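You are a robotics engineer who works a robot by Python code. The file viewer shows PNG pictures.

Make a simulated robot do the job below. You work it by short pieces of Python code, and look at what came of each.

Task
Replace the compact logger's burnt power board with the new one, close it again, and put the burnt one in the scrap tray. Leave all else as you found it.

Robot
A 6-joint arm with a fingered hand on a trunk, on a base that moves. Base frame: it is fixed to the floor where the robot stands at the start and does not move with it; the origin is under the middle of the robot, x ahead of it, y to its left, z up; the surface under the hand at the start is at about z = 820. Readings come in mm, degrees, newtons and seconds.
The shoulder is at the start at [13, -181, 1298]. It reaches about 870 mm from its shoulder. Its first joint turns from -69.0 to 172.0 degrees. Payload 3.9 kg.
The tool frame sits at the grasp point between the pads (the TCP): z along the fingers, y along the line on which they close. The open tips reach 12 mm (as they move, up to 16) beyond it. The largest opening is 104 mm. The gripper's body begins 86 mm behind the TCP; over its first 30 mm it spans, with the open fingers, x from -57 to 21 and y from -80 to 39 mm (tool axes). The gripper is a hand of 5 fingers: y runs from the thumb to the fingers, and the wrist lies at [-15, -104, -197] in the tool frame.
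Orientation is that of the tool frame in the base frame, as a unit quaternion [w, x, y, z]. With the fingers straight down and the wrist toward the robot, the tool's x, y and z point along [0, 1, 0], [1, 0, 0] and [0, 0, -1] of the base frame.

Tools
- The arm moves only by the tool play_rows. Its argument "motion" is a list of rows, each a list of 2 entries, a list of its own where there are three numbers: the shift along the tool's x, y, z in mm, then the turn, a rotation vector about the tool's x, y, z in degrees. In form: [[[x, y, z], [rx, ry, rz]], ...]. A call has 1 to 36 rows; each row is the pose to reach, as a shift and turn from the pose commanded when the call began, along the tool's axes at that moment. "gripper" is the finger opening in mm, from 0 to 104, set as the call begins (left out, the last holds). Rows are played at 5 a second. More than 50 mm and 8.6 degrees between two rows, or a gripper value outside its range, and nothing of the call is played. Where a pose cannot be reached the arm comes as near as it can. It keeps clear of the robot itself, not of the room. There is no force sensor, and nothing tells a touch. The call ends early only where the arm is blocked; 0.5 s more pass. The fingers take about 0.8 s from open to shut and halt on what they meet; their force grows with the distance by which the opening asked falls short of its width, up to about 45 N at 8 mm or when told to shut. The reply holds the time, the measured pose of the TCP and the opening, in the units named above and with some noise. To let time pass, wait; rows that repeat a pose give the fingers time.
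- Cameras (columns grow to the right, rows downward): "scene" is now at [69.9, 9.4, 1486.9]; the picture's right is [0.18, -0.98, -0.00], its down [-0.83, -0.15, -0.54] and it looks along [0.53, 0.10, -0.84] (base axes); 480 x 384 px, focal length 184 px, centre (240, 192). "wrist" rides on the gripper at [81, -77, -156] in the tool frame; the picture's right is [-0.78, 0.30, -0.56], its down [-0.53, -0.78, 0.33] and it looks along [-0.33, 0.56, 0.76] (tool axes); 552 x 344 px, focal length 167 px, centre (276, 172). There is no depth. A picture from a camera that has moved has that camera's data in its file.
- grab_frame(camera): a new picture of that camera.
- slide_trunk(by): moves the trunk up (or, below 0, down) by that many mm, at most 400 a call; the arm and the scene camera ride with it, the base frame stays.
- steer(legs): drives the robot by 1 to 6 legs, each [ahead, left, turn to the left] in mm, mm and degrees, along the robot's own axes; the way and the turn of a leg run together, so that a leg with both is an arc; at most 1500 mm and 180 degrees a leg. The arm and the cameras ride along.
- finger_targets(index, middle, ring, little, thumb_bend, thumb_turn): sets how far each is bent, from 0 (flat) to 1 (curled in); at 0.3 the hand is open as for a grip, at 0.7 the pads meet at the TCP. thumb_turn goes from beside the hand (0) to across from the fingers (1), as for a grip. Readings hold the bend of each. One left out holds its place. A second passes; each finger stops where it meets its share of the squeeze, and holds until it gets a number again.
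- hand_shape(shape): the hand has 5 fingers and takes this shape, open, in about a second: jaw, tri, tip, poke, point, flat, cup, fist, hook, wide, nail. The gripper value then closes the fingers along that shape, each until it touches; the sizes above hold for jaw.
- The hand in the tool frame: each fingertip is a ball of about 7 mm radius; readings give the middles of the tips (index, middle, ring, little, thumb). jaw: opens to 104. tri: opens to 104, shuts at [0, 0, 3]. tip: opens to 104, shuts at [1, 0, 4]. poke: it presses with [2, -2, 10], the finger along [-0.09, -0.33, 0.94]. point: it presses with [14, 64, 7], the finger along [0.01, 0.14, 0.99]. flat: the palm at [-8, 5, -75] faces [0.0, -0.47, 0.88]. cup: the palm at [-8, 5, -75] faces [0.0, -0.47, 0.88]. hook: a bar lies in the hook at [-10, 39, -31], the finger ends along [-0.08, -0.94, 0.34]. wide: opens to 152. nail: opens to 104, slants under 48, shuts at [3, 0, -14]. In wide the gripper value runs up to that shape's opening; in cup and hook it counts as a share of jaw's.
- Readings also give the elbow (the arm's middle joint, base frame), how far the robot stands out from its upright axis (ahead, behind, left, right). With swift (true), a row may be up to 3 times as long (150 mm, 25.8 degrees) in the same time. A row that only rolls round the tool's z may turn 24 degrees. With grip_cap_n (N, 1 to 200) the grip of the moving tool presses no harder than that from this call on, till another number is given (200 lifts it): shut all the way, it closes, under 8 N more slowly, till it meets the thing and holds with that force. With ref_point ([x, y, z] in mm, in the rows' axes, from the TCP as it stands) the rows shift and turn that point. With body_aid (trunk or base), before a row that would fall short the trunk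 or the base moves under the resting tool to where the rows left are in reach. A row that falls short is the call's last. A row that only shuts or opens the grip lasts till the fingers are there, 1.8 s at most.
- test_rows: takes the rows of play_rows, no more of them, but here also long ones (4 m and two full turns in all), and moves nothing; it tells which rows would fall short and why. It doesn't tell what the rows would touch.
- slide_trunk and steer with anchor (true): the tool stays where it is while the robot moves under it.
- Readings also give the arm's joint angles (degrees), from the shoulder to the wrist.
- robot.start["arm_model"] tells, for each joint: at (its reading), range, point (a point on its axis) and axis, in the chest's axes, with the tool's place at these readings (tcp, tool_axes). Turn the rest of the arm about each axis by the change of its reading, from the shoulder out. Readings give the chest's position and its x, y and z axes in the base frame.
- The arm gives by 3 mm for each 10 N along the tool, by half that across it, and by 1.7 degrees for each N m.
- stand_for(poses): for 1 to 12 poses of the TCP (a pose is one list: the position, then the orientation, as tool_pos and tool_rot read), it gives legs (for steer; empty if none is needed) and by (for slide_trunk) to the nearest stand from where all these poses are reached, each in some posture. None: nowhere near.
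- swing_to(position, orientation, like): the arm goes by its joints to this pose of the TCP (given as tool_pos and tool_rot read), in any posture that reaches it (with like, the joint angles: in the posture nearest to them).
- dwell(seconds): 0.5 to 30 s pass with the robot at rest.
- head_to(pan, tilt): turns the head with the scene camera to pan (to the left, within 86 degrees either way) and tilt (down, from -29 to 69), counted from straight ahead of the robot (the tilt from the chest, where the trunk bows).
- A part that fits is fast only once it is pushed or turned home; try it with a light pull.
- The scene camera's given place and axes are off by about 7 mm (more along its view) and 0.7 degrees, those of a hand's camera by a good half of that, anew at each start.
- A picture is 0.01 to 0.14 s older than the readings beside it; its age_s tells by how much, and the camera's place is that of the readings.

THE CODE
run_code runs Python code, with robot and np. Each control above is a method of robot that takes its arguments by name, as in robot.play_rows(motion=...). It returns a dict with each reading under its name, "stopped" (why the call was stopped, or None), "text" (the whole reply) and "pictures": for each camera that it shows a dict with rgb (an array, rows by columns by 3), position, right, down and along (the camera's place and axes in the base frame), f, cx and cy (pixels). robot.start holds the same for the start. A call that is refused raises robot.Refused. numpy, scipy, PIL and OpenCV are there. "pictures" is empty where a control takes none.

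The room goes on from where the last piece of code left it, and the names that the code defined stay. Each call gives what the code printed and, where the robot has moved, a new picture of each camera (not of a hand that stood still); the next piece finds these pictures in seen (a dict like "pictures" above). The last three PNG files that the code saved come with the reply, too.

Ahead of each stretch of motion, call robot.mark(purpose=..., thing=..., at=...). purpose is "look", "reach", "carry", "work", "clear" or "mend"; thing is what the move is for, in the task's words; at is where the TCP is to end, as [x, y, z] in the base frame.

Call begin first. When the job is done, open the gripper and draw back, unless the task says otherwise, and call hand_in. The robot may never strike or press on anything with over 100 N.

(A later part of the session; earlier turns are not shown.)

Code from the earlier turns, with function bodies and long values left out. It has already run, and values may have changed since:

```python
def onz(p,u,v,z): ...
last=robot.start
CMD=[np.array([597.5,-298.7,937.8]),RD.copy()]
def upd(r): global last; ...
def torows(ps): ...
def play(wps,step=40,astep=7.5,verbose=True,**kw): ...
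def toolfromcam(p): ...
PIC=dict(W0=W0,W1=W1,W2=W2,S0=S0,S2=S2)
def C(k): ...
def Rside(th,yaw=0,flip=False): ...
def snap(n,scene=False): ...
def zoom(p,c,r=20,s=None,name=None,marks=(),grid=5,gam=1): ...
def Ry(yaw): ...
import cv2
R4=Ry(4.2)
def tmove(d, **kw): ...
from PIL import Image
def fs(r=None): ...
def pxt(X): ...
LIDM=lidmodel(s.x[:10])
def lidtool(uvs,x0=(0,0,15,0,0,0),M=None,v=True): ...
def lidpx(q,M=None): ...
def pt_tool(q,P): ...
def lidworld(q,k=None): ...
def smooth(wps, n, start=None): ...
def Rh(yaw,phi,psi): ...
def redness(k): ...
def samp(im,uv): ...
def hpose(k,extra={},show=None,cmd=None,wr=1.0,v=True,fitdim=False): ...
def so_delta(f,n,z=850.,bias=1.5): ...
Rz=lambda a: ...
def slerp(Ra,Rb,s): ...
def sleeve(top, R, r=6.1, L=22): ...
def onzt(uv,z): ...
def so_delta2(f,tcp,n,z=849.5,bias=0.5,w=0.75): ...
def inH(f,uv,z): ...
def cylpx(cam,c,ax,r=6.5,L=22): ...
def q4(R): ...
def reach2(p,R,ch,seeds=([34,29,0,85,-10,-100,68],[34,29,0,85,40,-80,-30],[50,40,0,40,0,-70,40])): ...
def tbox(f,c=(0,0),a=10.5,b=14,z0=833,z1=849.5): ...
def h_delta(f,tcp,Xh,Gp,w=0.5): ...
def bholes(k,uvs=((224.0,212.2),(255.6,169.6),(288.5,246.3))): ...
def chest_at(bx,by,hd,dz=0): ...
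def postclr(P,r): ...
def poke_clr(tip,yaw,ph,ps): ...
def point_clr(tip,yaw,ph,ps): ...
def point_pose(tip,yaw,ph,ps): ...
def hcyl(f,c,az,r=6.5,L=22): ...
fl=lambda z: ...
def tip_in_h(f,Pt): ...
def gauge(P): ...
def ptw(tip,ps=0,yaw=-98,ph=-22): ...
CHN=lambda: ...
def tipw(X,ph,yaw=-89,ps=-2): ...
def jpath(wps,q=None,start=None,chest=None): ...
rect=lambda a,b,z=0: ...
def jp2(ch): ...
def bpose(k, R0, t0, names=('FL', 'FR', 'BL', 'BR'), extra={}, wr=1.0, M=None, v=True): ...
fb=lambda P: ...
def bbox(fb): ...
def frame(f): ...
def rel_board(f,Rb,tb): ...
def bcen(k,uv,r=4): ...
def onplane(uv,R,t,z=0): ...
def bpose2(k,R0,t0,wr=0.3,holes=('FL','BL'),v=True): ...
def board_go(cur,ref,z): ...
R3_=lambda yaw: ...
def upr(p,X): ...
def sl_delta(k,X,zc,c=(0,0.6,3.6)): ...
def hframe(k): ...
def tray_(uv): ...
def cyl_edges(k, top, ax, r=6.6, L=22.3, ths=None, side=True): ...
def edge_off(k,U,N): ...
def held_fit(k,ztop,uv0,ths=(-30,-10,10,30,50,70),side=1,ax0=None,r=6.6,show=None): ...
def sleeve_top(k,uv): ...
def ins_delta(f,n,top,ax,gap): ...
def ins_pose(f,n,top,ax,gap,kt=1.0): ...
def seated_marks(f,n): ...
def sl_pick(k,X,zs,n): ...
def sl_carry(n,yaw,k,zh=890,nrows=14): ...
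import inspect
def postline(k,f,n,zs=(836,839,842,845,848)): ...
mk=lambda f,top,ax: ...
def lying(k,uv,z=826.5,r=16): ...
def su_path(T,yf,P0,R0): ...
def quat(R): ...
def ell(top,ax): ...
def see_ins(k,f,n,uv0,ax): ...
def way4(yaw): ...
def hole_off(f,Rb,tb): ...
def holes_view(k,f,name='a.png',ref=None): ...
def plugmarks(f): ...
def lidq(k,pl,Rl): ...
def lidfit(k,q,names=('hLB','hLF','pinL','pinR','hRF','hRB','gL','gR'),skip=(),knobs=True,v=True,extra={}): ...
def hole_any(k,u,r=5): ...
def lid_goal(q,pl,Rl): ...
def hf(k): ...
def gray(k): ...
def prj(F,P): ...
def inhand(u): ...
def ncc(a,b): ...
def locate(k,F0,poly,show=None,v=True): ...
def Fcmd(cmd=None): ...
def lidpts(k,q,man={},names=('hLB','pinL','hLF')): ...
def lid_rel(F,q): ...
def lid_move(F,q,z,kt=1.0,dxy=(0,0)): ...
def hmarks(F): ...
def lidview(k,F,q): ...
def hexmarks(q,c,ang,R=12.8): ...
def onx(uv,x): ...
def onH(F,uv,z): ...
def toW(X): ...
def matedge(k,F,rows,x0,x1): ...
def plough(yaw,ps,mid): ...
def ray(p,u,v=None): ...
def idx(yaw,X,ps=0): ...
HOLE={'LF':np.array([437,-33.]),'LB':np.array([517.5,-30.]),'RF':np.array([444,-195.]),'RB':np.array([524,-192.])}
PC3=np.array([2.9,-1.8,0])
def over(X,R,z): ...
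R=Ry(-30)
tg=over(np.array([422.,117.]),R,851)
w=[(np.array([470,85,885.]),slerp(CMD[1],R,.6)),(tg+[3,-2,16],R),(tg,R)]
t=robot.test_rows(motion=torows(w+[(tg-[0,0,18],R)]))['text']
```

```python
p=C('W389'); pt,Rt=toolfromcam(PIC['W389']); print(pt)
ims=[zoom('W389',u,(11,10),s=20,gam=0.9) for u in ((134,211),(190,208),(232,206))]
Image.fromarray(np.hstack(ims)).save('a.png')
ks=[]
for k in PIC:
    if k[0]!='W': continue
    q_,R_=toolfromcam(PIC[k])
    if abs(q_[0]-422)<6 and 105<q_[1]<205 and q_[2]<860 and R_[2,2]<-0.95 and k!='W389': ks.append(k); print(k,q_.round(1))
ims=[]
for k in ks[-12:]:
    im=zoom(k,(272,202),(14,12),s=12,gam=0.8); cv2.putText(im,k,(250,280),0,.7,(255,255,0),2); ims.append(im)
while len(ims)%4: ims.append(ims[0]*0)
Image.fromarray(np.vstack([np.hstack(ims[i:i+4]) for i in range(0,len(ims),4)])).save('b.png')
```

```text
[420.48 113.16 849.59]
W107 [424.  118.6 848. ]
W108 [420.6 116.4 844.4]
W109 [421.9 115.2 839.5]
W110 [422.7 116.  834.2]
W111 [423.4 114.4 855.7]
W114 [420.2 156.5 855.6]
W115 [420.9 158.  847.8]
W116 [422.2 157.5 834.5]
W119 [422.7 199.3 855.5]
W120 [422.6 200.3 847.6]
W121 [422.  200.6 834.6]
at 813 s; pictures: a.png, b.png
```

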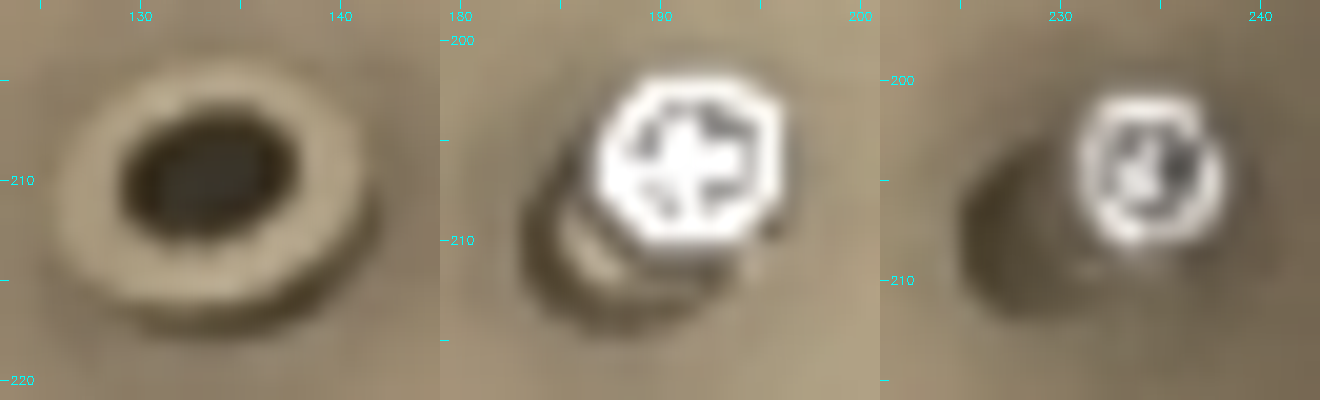

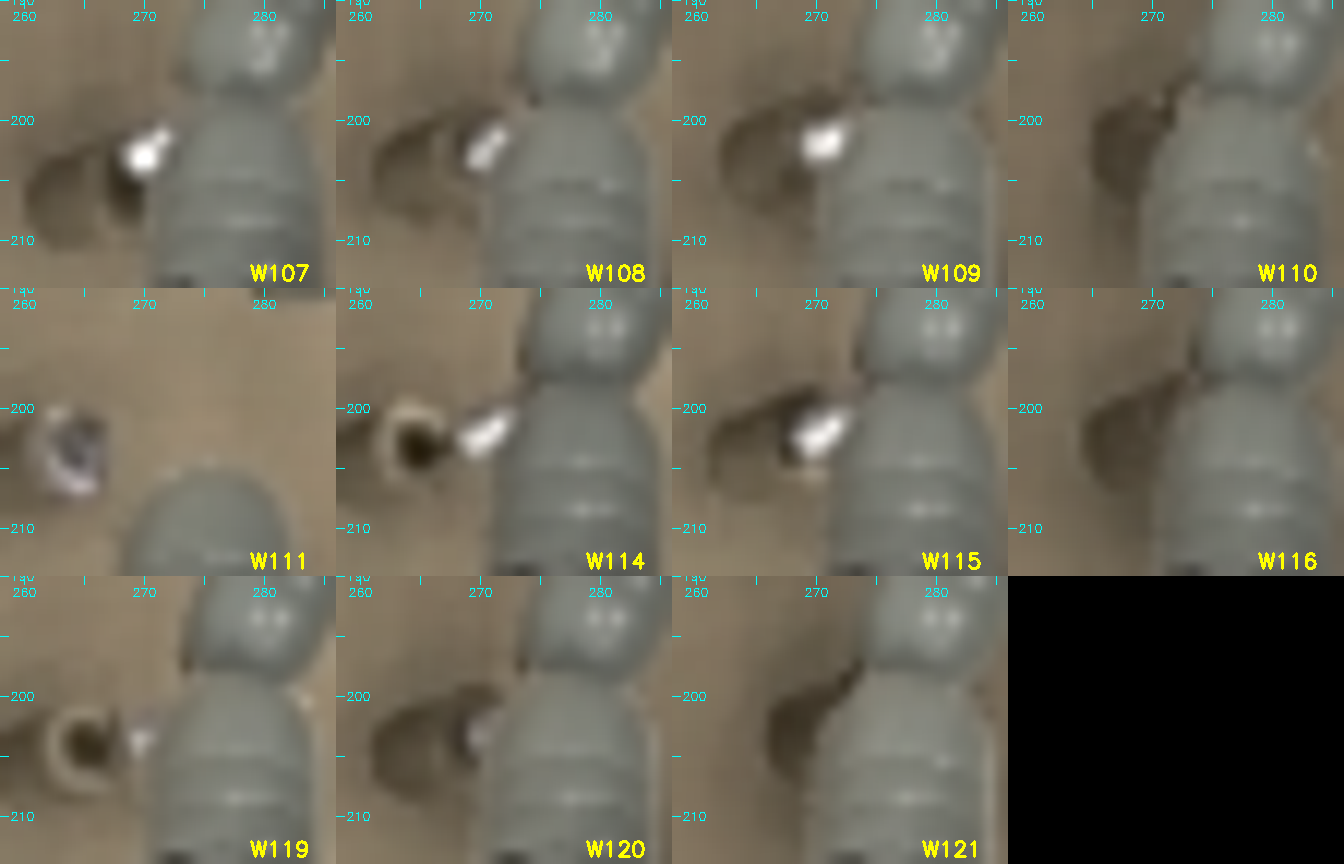

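```python
h1=onz(p,234.5,204.5,842.5); h2=onz(p,191.3,205.9,842.5); h0=onz(p,266.9,204.5,842.5); print(h0.round(1),(2*h1-h2).round(1),h1.round(1),h2.round(1))
print('ref W111',onz(C('W111'),264.2,203.7,842.5).round(1),'TCP at release',(toolfromcam(PIC['W110'])[0]+R4@PC3).round(1))
X=(h0+(2*h1-h2))/2 if np.linalg.norm(h0-(2*h1-h2))<2.5 else h0
d=X-(pt+Rt@PC3); d[2]=833.3-(pt[2]+last['tool_pos'][2])/2; print(d)
def pick_tube(d,n,at):
    tg=CMD[0]+d; R=CMD[1].copy()
    play([(tg+[0,0,z],R) for z in (9,3,0.6,0)]); snap(n+'a'); print(toolfromcam(PIC['W'+n+'a'])[0].round(1))
    play([(tg,R)]*2,gripper=0,grip_cap_n=5); fs(); snap(n+'b')
    robot.mark(purpose='carry',thing='screw',at=[float(v) for v in at])
    play([(tg+[0,0,z],R) for z in (1.2,2.6,5,10,17,24)]); fs(); snap(n+'c')
    Image.fromarray(np.hstack([zoom('W'+n+s,(273,201),(13,12),s=17,gam=0.8,marks=[(269.5,202.4)]) for s in 'abc'])).save('a.png')
pick_tube(d,'390',np.r_[HOLE['RF'],882])
```

```text
[418.3 120.  842.5] [419.5 118.8 842.5] [419.7 159.9 842.5] [419.8 201.1 842.5]
ref W111 [419.6 119.9 842.5] TCP at release [420.7 118.8 834.2]
[ -1.49   2.85 -15.65]
t 814.1 stop None pos [419.  115.8 833.4] err [-1.6 -0.6 -2. ] rerr [ 0.1 -0.4  0. ] w 16.5 q [4.9, 11.5, 0.0, 120.6, -7.8, -90.0, 30.9]
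[420.3 115.3 834.6]
t 815.6 stop None pos [419.1 115.7 833.5] err [-1.5 -0.7 -1.9] rerr [-0.  -0.4  0. ] w 4.6 q [4.8, 11.5, 0.0, 120.6, -7.8, -89.8, 30.9]
t 815.6 p [419.1, 115.7, 833.5] w 4.6 bend [0.76, 0.96, 0.98, 0.99, 0.5, 1.0] I [  4.1   7.6 -13.2] M [ -7.8  -4.7 -51.6] T [  3.3 -11.9 -16.7]
t 817.5 stop None pos [420.6 116.  858.1] err [-0.  -0.4 -1.3] rerr [ 0.  -0.5  0. ] w 2.7 q [7.1, 12.2, 0.0, 123.1, -7.0, -94.5, 30.2]
t 817.5 p [420.6, 116.0, 858.1] w 2.7 bend [0.76, 0.99, 1.0, 1.0, 0.5, 1.0] I [  3.8   6.2 -14.2] M [ -7.6  -3.1 -57.3] T [  1.3 -11.9 -15.6]
at 817 s; pictures: scene, wrist, a.png
```

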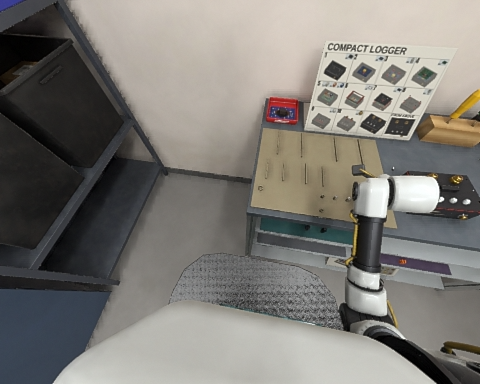

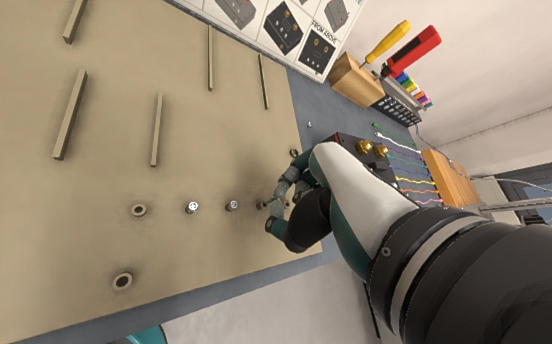

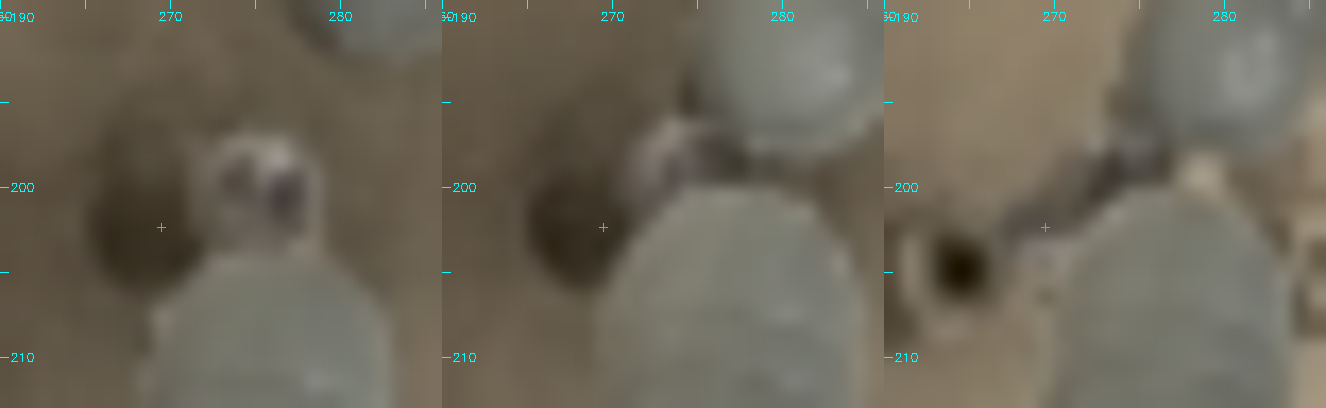

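```python
def carry_screw(n,yaw,k,nrows=16,zh=900):
    R=Ry(yaw); p0,R0=CMD[0].copy(),CMD[1].copy(); tg=over(HOLE[n],R,zh); u=tg-p0; u[2]=0; u/=np.linalg.norm(u)
    w=[(np.r_[p0[:2]+u[:2]*10+[4,0],890],slerp(R0,R,.15)),(np.r_[p0[:2]+u[:2]*55+[18,0],915],slerp(R0,R,.6)),(np.r_[tg[:2]-u[:2]*40+[8,0],918],R),(np.r_[tg[:2]-u[:2]*6,911],R),(tg,R)]
    sm=smooth(w,nrows); o=jpath(w); t=robot.test_rows(motion=torows([(a,b) for a,b,_ in sm]+[(tg-[0,0,20],R)]))['text']; print(t.split('\n')[0],max(x[0] for x in o),max(x[1][1] for x in o))
    if t.startswith('every'):
        play(sm,astep=8.4); fs(); snap(k); print(toolfromcam(PIC['W'+k])[0].round(1))
        zoom('W'+k,(268,203),(16,14),gam=0.7,name='a.png',marks=[(268.5,203.)])
carry_screw('RF',-44,'391')
```

```text
every row is in reach 0.0 64
t 821.1 stop None pos [ 442.3 -198.8  900.5] err [-1.  -0.5  0.5] rerr [-0.1 -0.3  0.1] w 2.7 q [7.7, 64.8, 0.0, 88.6, 37.8, -66.8, 47.6]
t 821.1 p [442.3, -198.8, 900.5] w 2.7 bend [0.76, 0.99, 1.0, 1.0, 0.5, 1.0] I [  3.8   6.2 -14.2] M [ -7.6  -3.1 -57.3] T [  3.  -11.7 -14.4]
[ 441.4 -199.1  899.8]
a.png origin 252 189 scale 35
at 821 s; pictures: scene, wrist, a.png
```

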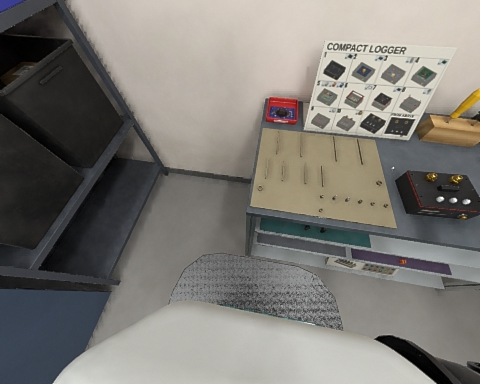

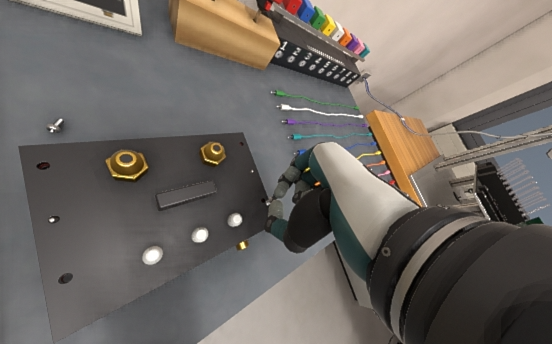

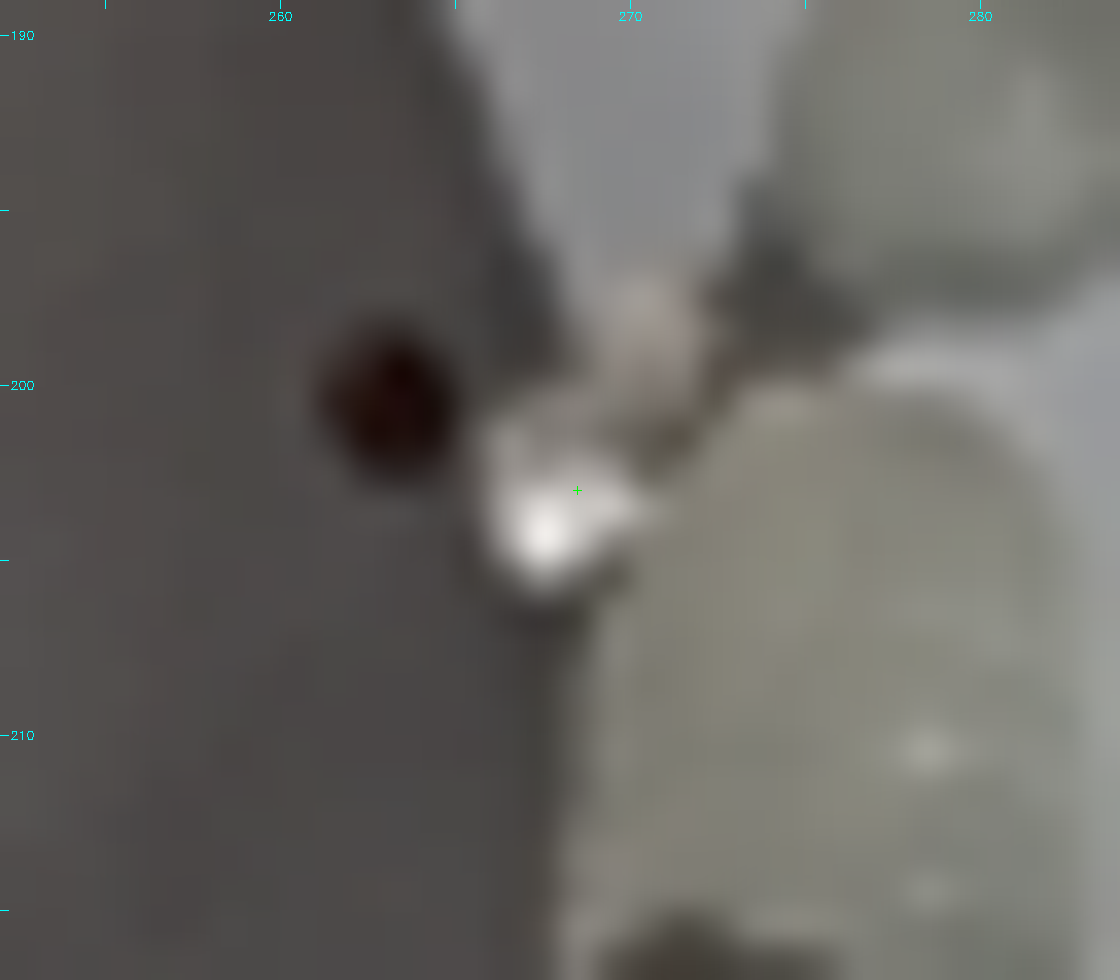

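```python
snap('392',True)
_=zoom('W392',(276,172),(276,172),s=3,name='a.png',grid=20)
_=zoom('W392',(268,200),25,name='b.png')
```

```text
a.png origin 0 0 scale 3
b.png origin 243 175 scale 20
at 821 s; pictures: a.png, b.png
```

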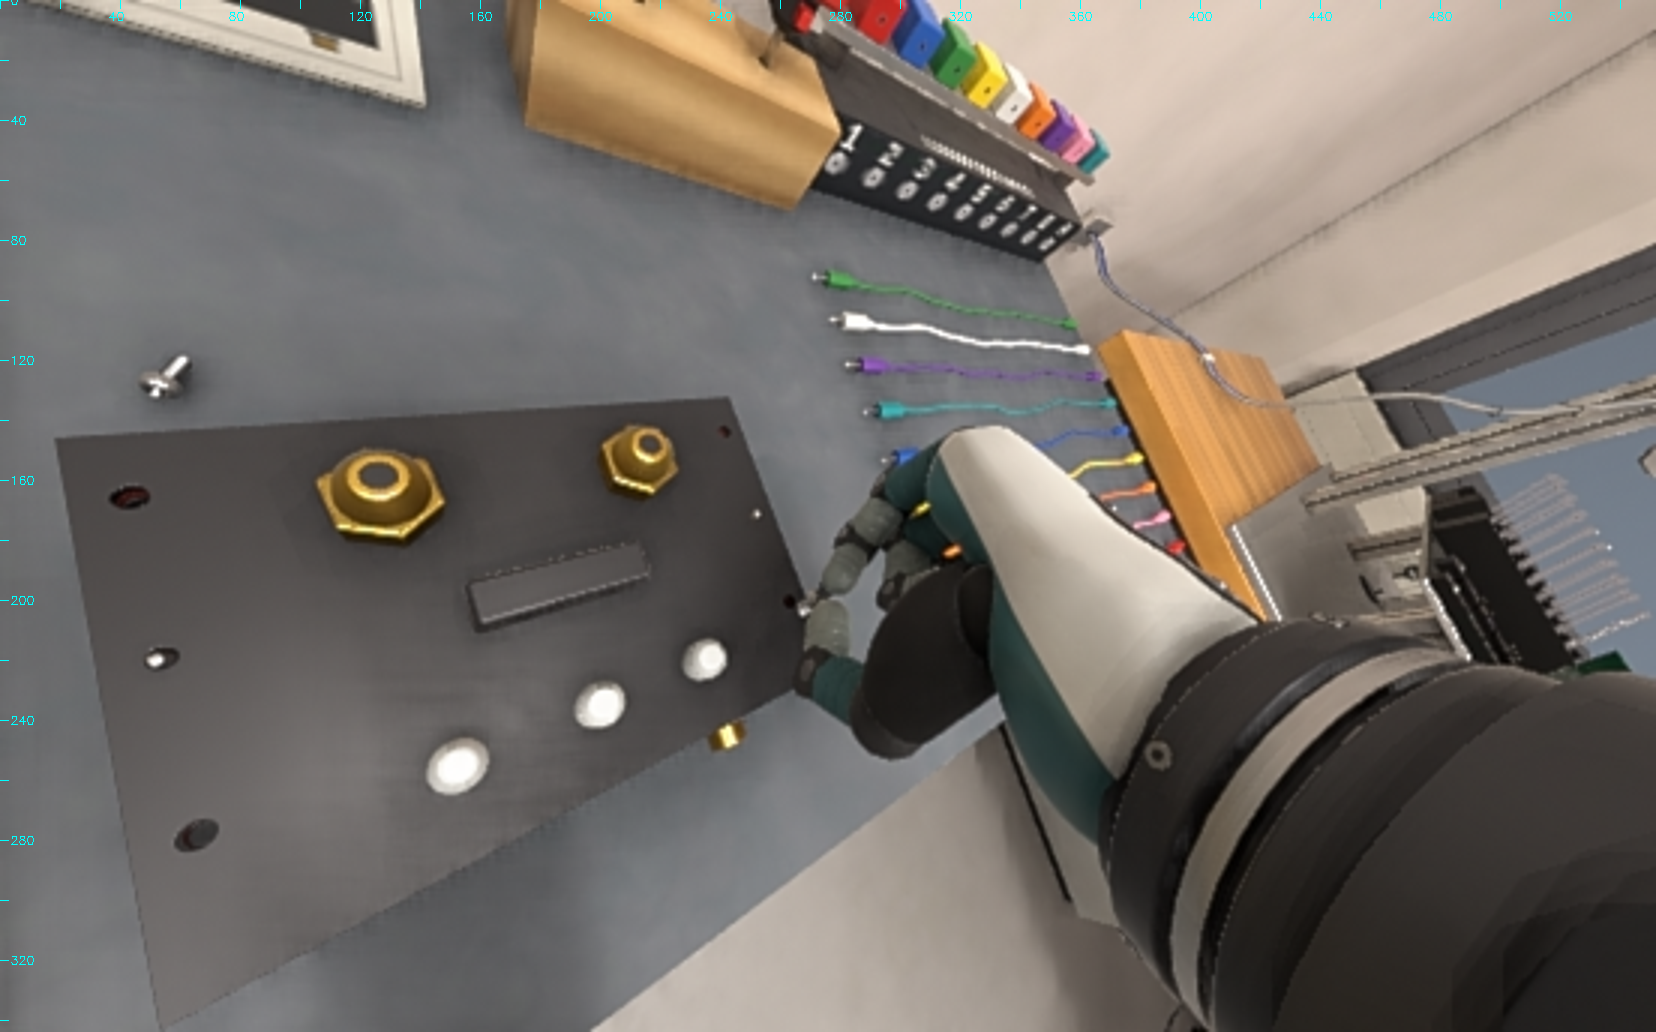

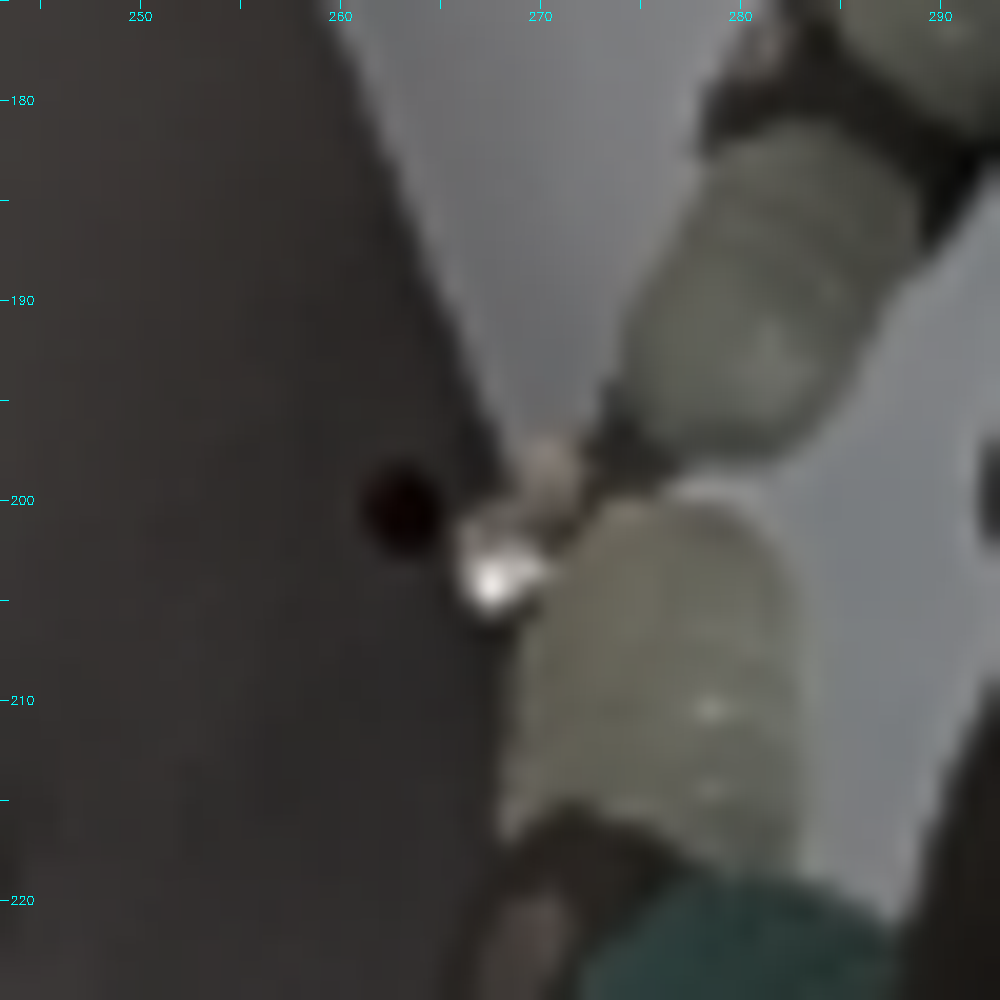

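```python
uv={'hLB':(43.4,165.7),'pinL':(53.7,219.3),'hLF':(65.6,278.3),'hRB':(241.7,144),'pinR':(252.2,171.3),'hRF':(263.2,200.6),'gL':(126,158.3),'gR':(216,147),'kL':(152.4,255.4),'kM':(200,235),'kR':(235,220),'cLB':(18.7,146),'cRB':(243,132.3)}
q0=lidq('W392',(480,-112,882),Rz(2))
q=lidtool(uv,q0); U=lidpx(q); print({n:np.round(np.array(uv[n])-U[n],1).tolist() for n in uv})
pl,Rl=lidworld(q,'W392')
for n in ('hLB','hLF','hRF','hRB','gL','gR'): print(n,(pl+Rl@np.array(LIDM[n],float)).round(1),pt_tool(q,LIDM[n]).round(1))
print(toolfromcam(PIC['W392'])[0].round(1))
for z in (18,19,20,21): print(z,onzt((263.2,200.6),z).round(1))
for z in (5,6.3,7,8): print('tip',z,onzt((267.8,203.2),z).round(1))
print(pxt([[2.9,-1.8,z] for z in (-9,-6,0,6.3,8)]).round(1))
_=zoom('W391',(269,201),(12,10),name='b.png',gam=0.7)
_=zoom('W392',(269,201),(12,10),name='a.png',gam=0.7)
print([k for k in PIC][-14:])
```

```text
in tool [ 84.8 -35.   19.3] rot [-0.   0.5 47. ] res 0.8
{'hLB': [0.1, 0.1], 'pinL': [-0.2, 0.0], 'hLF': [0.2, -0.1], 'hRB': [0.2, 0.4], 'pinR': [0.1, -0.0], 'hRF': [0.0, 0.1], 'gL': [0.4, 0.1], 'gR': [-0.8, -0.6], 'kL': [-0.3, -0.0], 'kM': [0.1, -0.1], 'kR': [0.0, -0.0], 'cLB': [-0.2, -0.0], 'cRB': [0.1, 0.1]}
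  lid world [ 475.2 -113.8  880.5] [-0.1 -0.   3. ] corner z {'cLF': 880.4, 'cRF': 880.6, 'cLB': 880.4, 'cRB': 880.6}
hLB [518.9 -30.4 880.4] [175.2 -61.4  19.4]
hLF [438.7 -34.6 880.4] [ 116.5 -116.2   18.8]
hRF [ 447.3 -196.4  880.6] [ 6.   2.2 19.3]
hRB [ 527.5 -192.2  880.6] [64.7 57.  19.9]
gL [509.4 -75.7 903.7] [136.  -36.7  -3.9]
gR [ 513.2 -148.   903.8] [86.6 16.3 -3.6]
[ 441.4 -199.1  899.8]
18 [ 6.4  1.5 18. ]
19 [ 6.  2. 19.]
20 [ 5.6  2.4 20. ]
21 [ 5.1  2.9 21. ]
tip 5 [ 5.3 -4.3  5. ]
tip 6.3 [ 4.7 -3.7  6.3]
tip 7 [ 4.3 -3.4  7. ]
tip 8 [ 3.9 -2.9  8. ]
[[276.6 199.9]
 [275.1 200.4]
 [272.3 201.5]
 [269.5 202.5]
 [268.7 202.7]]
b.png origin 257 191 scale 50
a.png origin 257 191 scale 50
['S384s', 'W385', 'S385', 'W386', 'W387', 'W388', 'S388', 'W389', 'W390a', 'W390b', 'W390c', 'W391', 'W392', 'S392']
at 821 s; pictures: b.png, a.png
```

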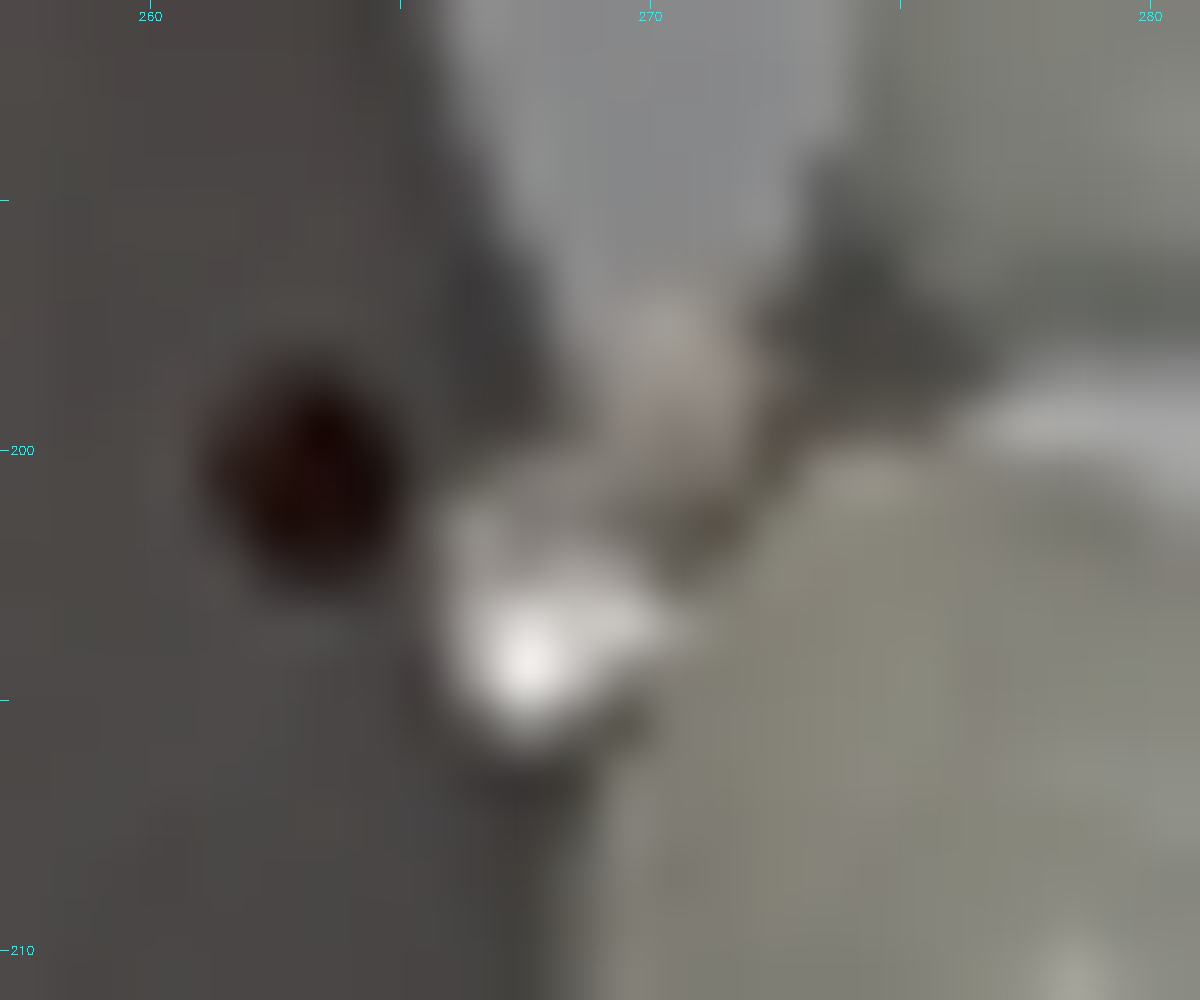

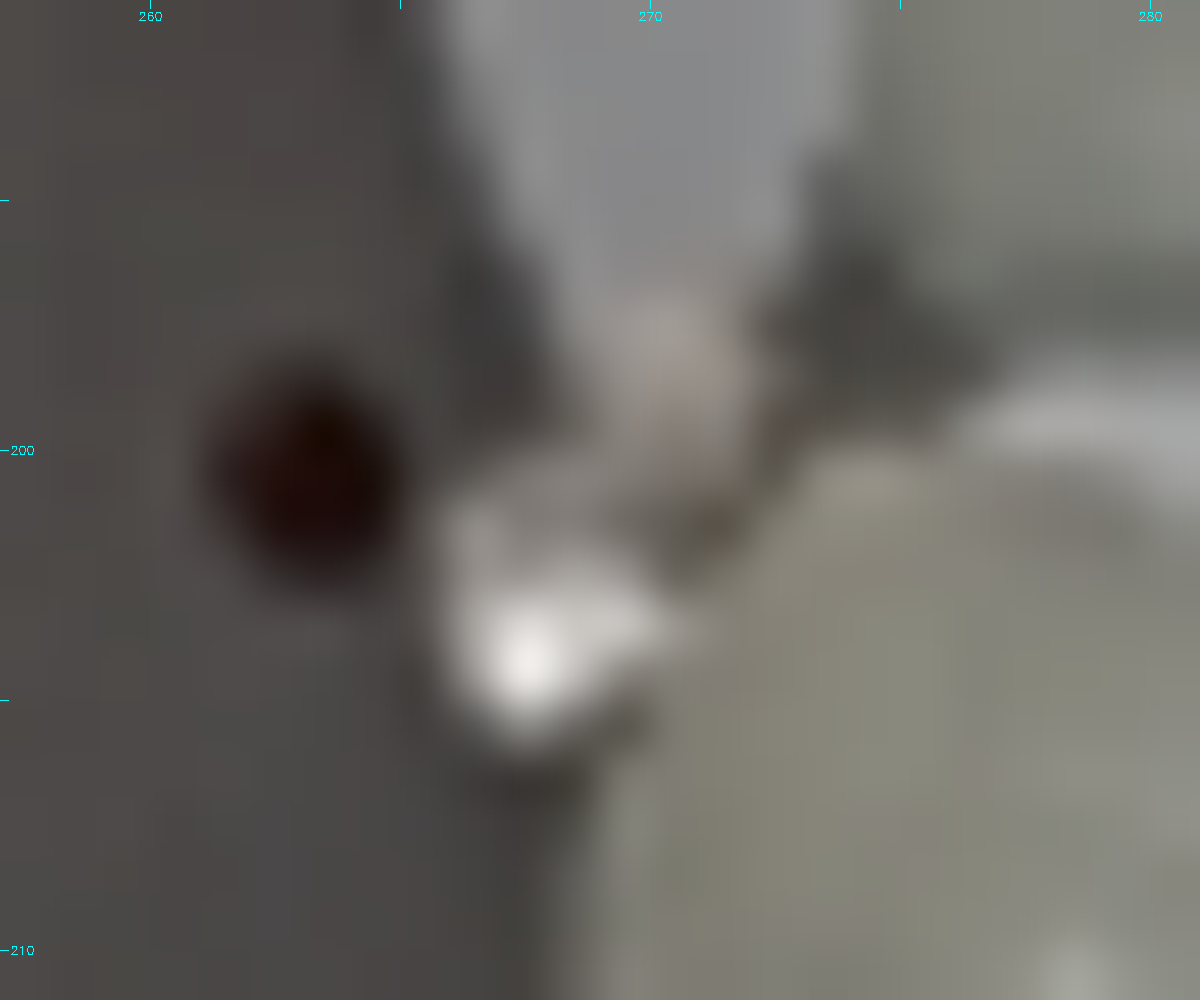

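```python
ims=[zoom('W'+k,(272,201),(12,10),s=28,gam=0.8) for k in ('390a','390b','390c','392')]
Image.fromarray(np.vstack([np.hstack(ims[:2]),np.hstack(ims[2:])])).save('a.png')
fs()
```

```text
t 821.1 p [442.3, -198.8, 900.5] w 2.7 bend [0.76, 0.99, 1.0, 1.0, 0.5, 1.0] I [  3.8   6.2 -14.2] M [ -7.6  -3.1 -57.3] T [  3.  -11.7 -14.4]
at 821 s; pictures: a.png
```

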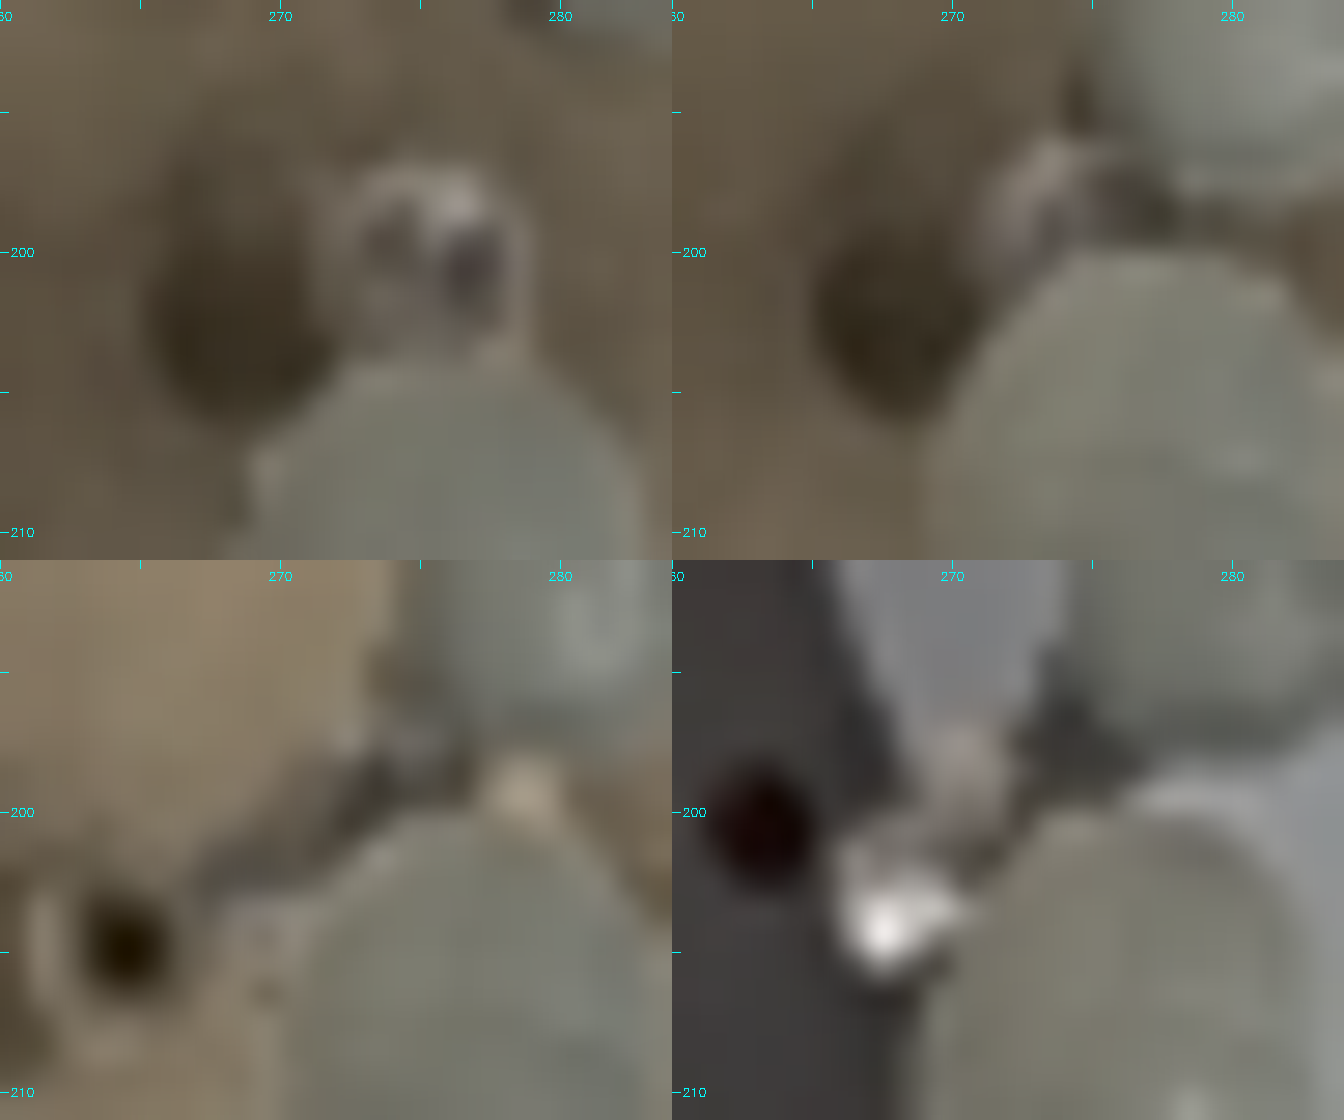

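```python
for n in ('LB','LF','RF','RB'): HOLE[n]=(pl+Rl@np.array(LIDM['h'+n],float))[:2]
LIDPOSE=(pl.copy(),Rl.copy())
robot.mark(purpose='carry',thing='screw',at=[447,-196,883])
tmove([(1.6,3.8,3),(2.1,5.1,6.5),(2.1,5.1,8)]); snap('393')
print(toolfromcam(PIC['W393'])[0].round(1))
_=zoom('W393',(269,201),(12,10),name='a.png',gam=0.7,marks=[pxt([3.9,-2.9,11.3])[0],pxt([3.9,-2.9,8])[0]])
```

```text
t 822.2 stop None pos [ 447.5 -199.3  892.1] err [-0.9  1.1  0.1] rerr [-0.1 -0.3  0.1] w 2.7 q [10.9, 61.3, 0.0, 86.2, 35.3, -67.6, 44.7]
[ 446.8 -199.9  891.4]
a.png origin 257 191 scale 50
at 822 s; pictures: scene, wrist, a.png
```

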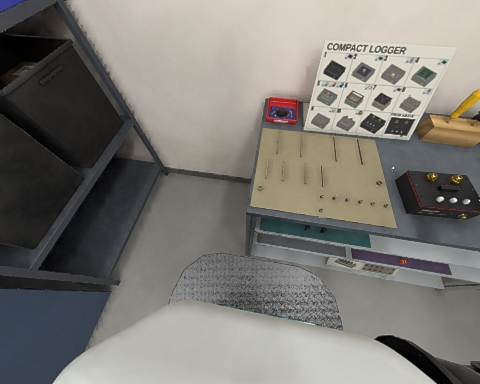

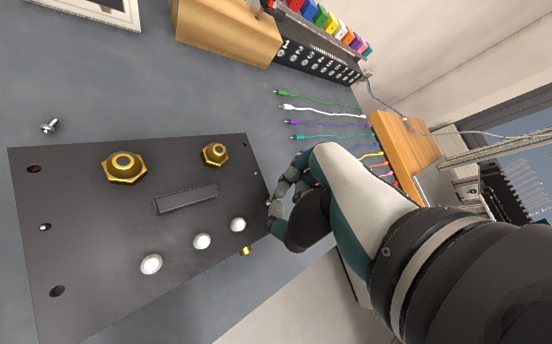

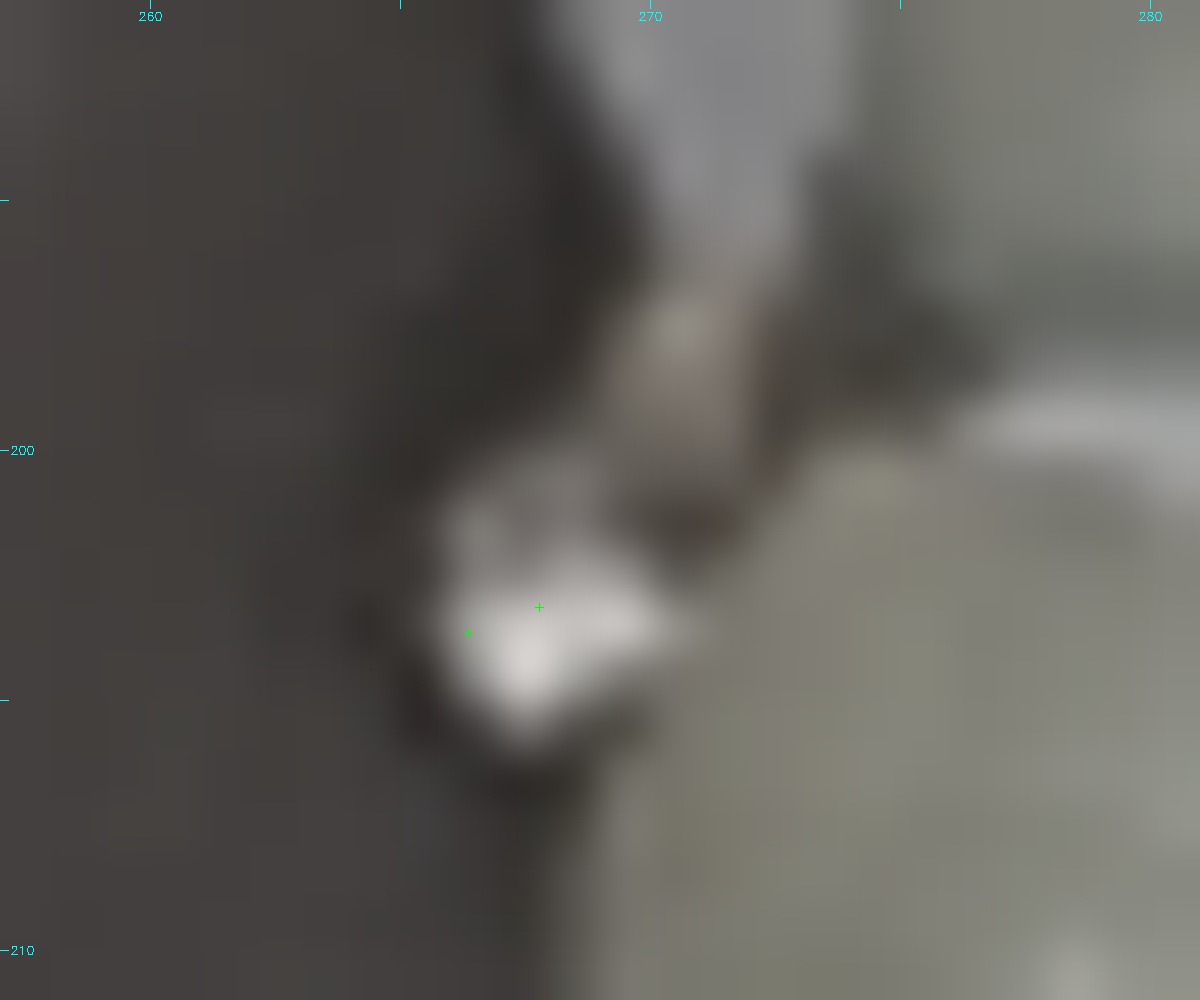

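```python
def feats(k,q,names=('hLB','pinL','hLF','hRB','pinR','gL','gR','kL','kM','kR')):
    pass
# track features from the previous picture by template matching (subpixel)
def trk(k0,k1,u0,u1,r=6):
    a=PIC[k0]['rgb'].astype('f4').mean(2); b=PIC[k1]['rgb'].astype('f4').mean(2)
    g=np.mgrid[-r:r+.1:.5,-r:r+.1:.5].reshape(2,-1).T; g=g[np.hypot(*g.T)<=r]
    t=samp(a,np.array(u0)+g); t=t-t.mean()
    best=None
    for sx in np.arange(-3,3.1,.25):
        for sy in np.arange(-3,3.1,.25):
            v=samp(b,np.array(u1)+[sx,sy]+g); v=v-v.mean(); c=(v@t)/np.sqrt((v@v)*(t@t)+1e-6)
            if best is None or c>best[0]: best=(c,np.array(u1)+[sx,sy])
    return best
q392=q.copy(); uv392=dict(uv)
def lidtrack(k,k0='W392',uv0=uv392,q0=q392,skip=('hRF',)):
    qq=lidq(k,*LIDPOSE); U=lidpx(qq); U0=lidpx(q0); o={}
    for n in uv0:
        if n in skip: continue
        c,u=trk(k0,k,uv0[n],U[n],r=5 if n in('hRB','pinR','cRB') else 9)
        if c>0.8: o[n]=u-(np.array(uv0[n])-U0[n])
    qq=lidtool(o,qq); return qq,o
q3,o=lidtrack('W393'); print(list(o)); print('hole tool',pt_tool(q3,LIDM['hRF']).round(1),lidpx(q3)['hRF'].round(1))
```

```text
in tool [ 82.1 -39.9  10.6] rot [-0.   0.7 47. ] res 0.4
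['hLB', 'pinL', 'hLF', 'hRB', 'pinR', 'gL', 'gR', 'kL', 'kM', 'kR', 'cLB', 'cRB']
hole tool [ 3.3 -2.7 10.7] [267.1 203.7]
at 822 s; pictures: none, as the robot has not moved
```

```python
robot.mark(purpose='carry',thing='screw',at=[447.5,-199,883.5])
tmove([(-0.5,0.2,1.5),(-0.5,0.2,3.5),(-0.5,0.2,5.5),(-0.5,0.2,7.2)]); fs(); snap('394')
print(toolfromcam(PIC['W394'])[0].round(1))
q3,o=lidtrack('W394'); print('hole tool',pt_tool(q3,LIDM['hRF']).round(1),lidpx(q3)['hRF'].round(1))
Image.fromarray(np.hstack([zoom(k,(270,201),(12,10),s=28,gam=0.7,marks=[lidpx(q3)['hRF']]) for k in ('W393','W394')])).save('a.png')
```

```text
t 823.2 stop None pos [ 446.3 -200.5  886. ] err [-1.9  0.4  1.2] rerr [-0.1 -0.3  0.1] w 2.7 q [11.1, 60.4, 0.0, 85.5, 34.6, -67.1, 44.2]
t 823.2 p [446.3, -200.5, 886.0] w 2.7 bend [0.76, 0.99, 1.0, 1.0, 0.5, 1.0] I [  3.8   6.2 -14.2] M [ -7.6  -3.1 -57.3] T [  3.  -11.7 -14.4]
[ 447.2 -200.8  885.8]
in tool [ 82.1 -40.3   4.2] rot [ 0.   0.9 47. ] res 0.3
hole tool [ 3.3 -3.1  4.3] [269.8 203. ]
at 823 s; pictures: scene, wrist, a.png
```

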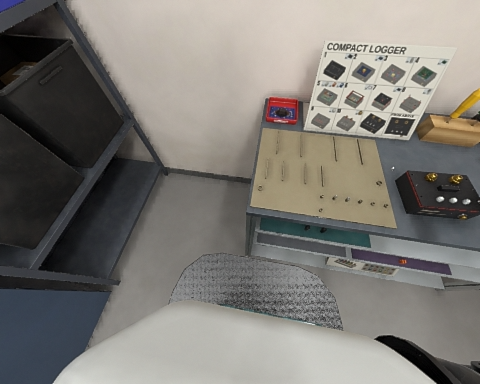

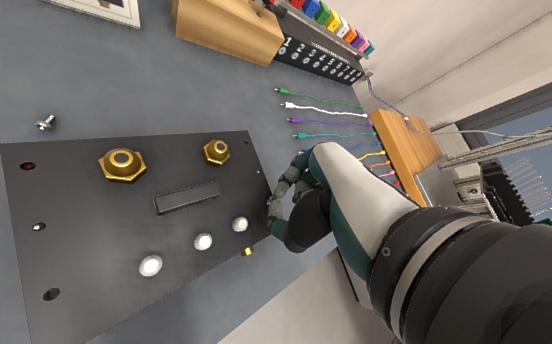

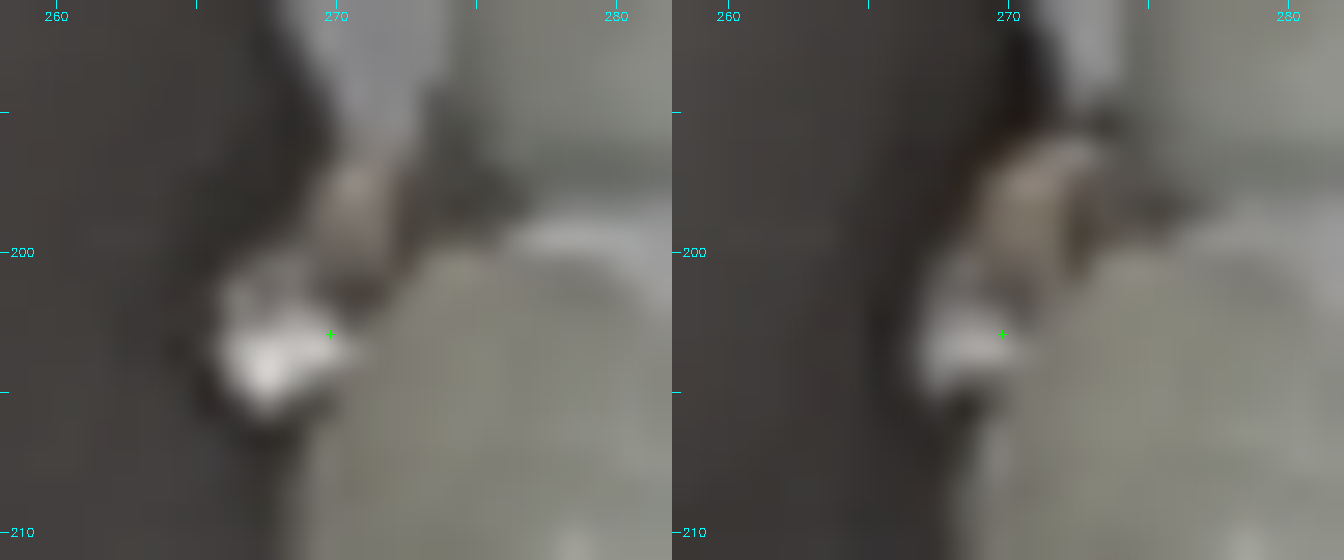

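```python
tmove([(0,0,1.3),(0,0,2.6)]); fs(); snap('395')
print(toolfromcam(PIC['W395'])[0].round(1))
q3,o=lidtrack('W395'); print('hole tool',pt_tool(q3,LIDM['hRF']).round(1),lidpx(q3)['hRF'].round(1))
Image.fromarray(np.hstack([zoom(k,(270,201),(12,10),s=19,gam=0.7,marks=[lidpx(q3)['hRF']]) for k in ('W393','W394','W395')])).save('a.png')
```

```text
t 824.1 stop None pos [ 446.1 -200.1  883.8] err [-2.1  0.8  1.6] rerr [-0.1 -0.3  0.1] w 0.0 q [11.1, 60.0, 0.0, 85.1, 34.3, -66.8, 43.9]
t 824.1 p [446.1, -200.1, 883.8] w 0.0 bend [0.77, 1.0, 1.0, 1.0, 0.5, 1.0] I [  4.9   2.1 -15.1] M [ -7.6  -3.1 -57.3] T [  2.2 -12.4 -15.1]
[ 447.3 -199.7  883.1]
in tool [ 82.5 -39.3   1.7] rot [-0.   0.4 47. ] res 0.5
hole tool [ 3.7 -2.1  1.7] [270.9 201.6]
at 824 s; pictures: scene, wrist, a.png
```

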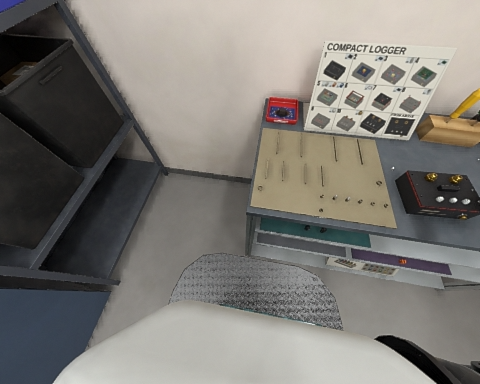

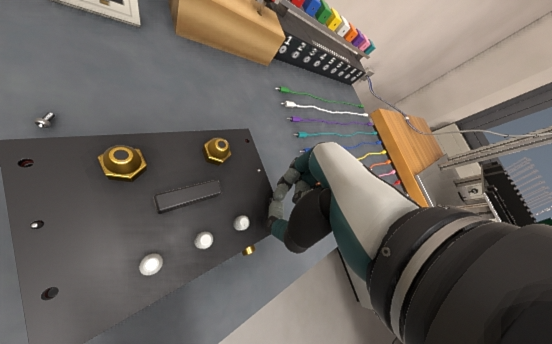

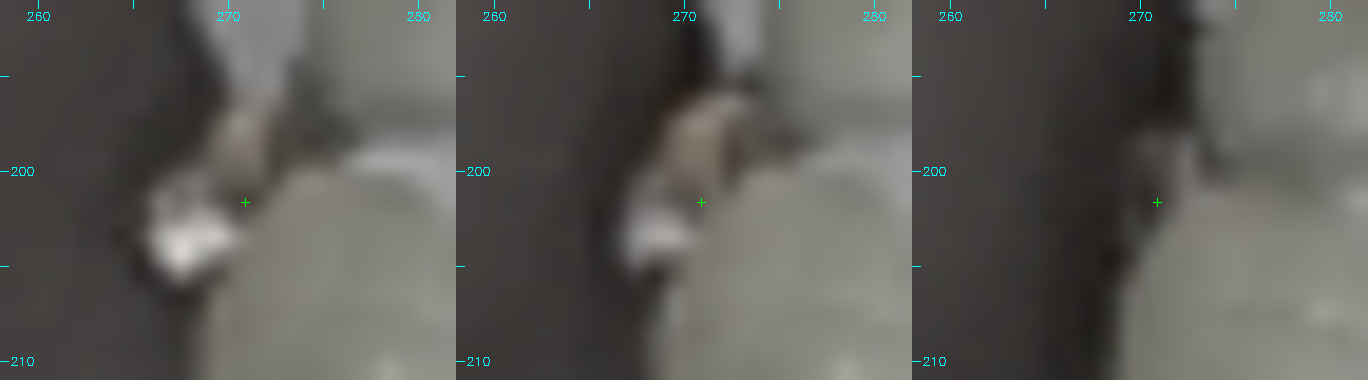

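```python
snap('396',True)
_=zoom('W396',(270,201),(30,24),name='a.png',gam=0.6)
_=zoom('W396',(276,172),(276,172),s=3,name='b.png',grid=20)
Image.fromarray(np.vstack([zoom(k,(400,195),(80,40),s=8,grid=10) for k in ('S392','S396')])).save('c.png')
```

```text
a.png origin 240 177 scale 20
b.png origin 0 0 scale 3
at 824 s; pictures: a.png, b.png, c.png
```

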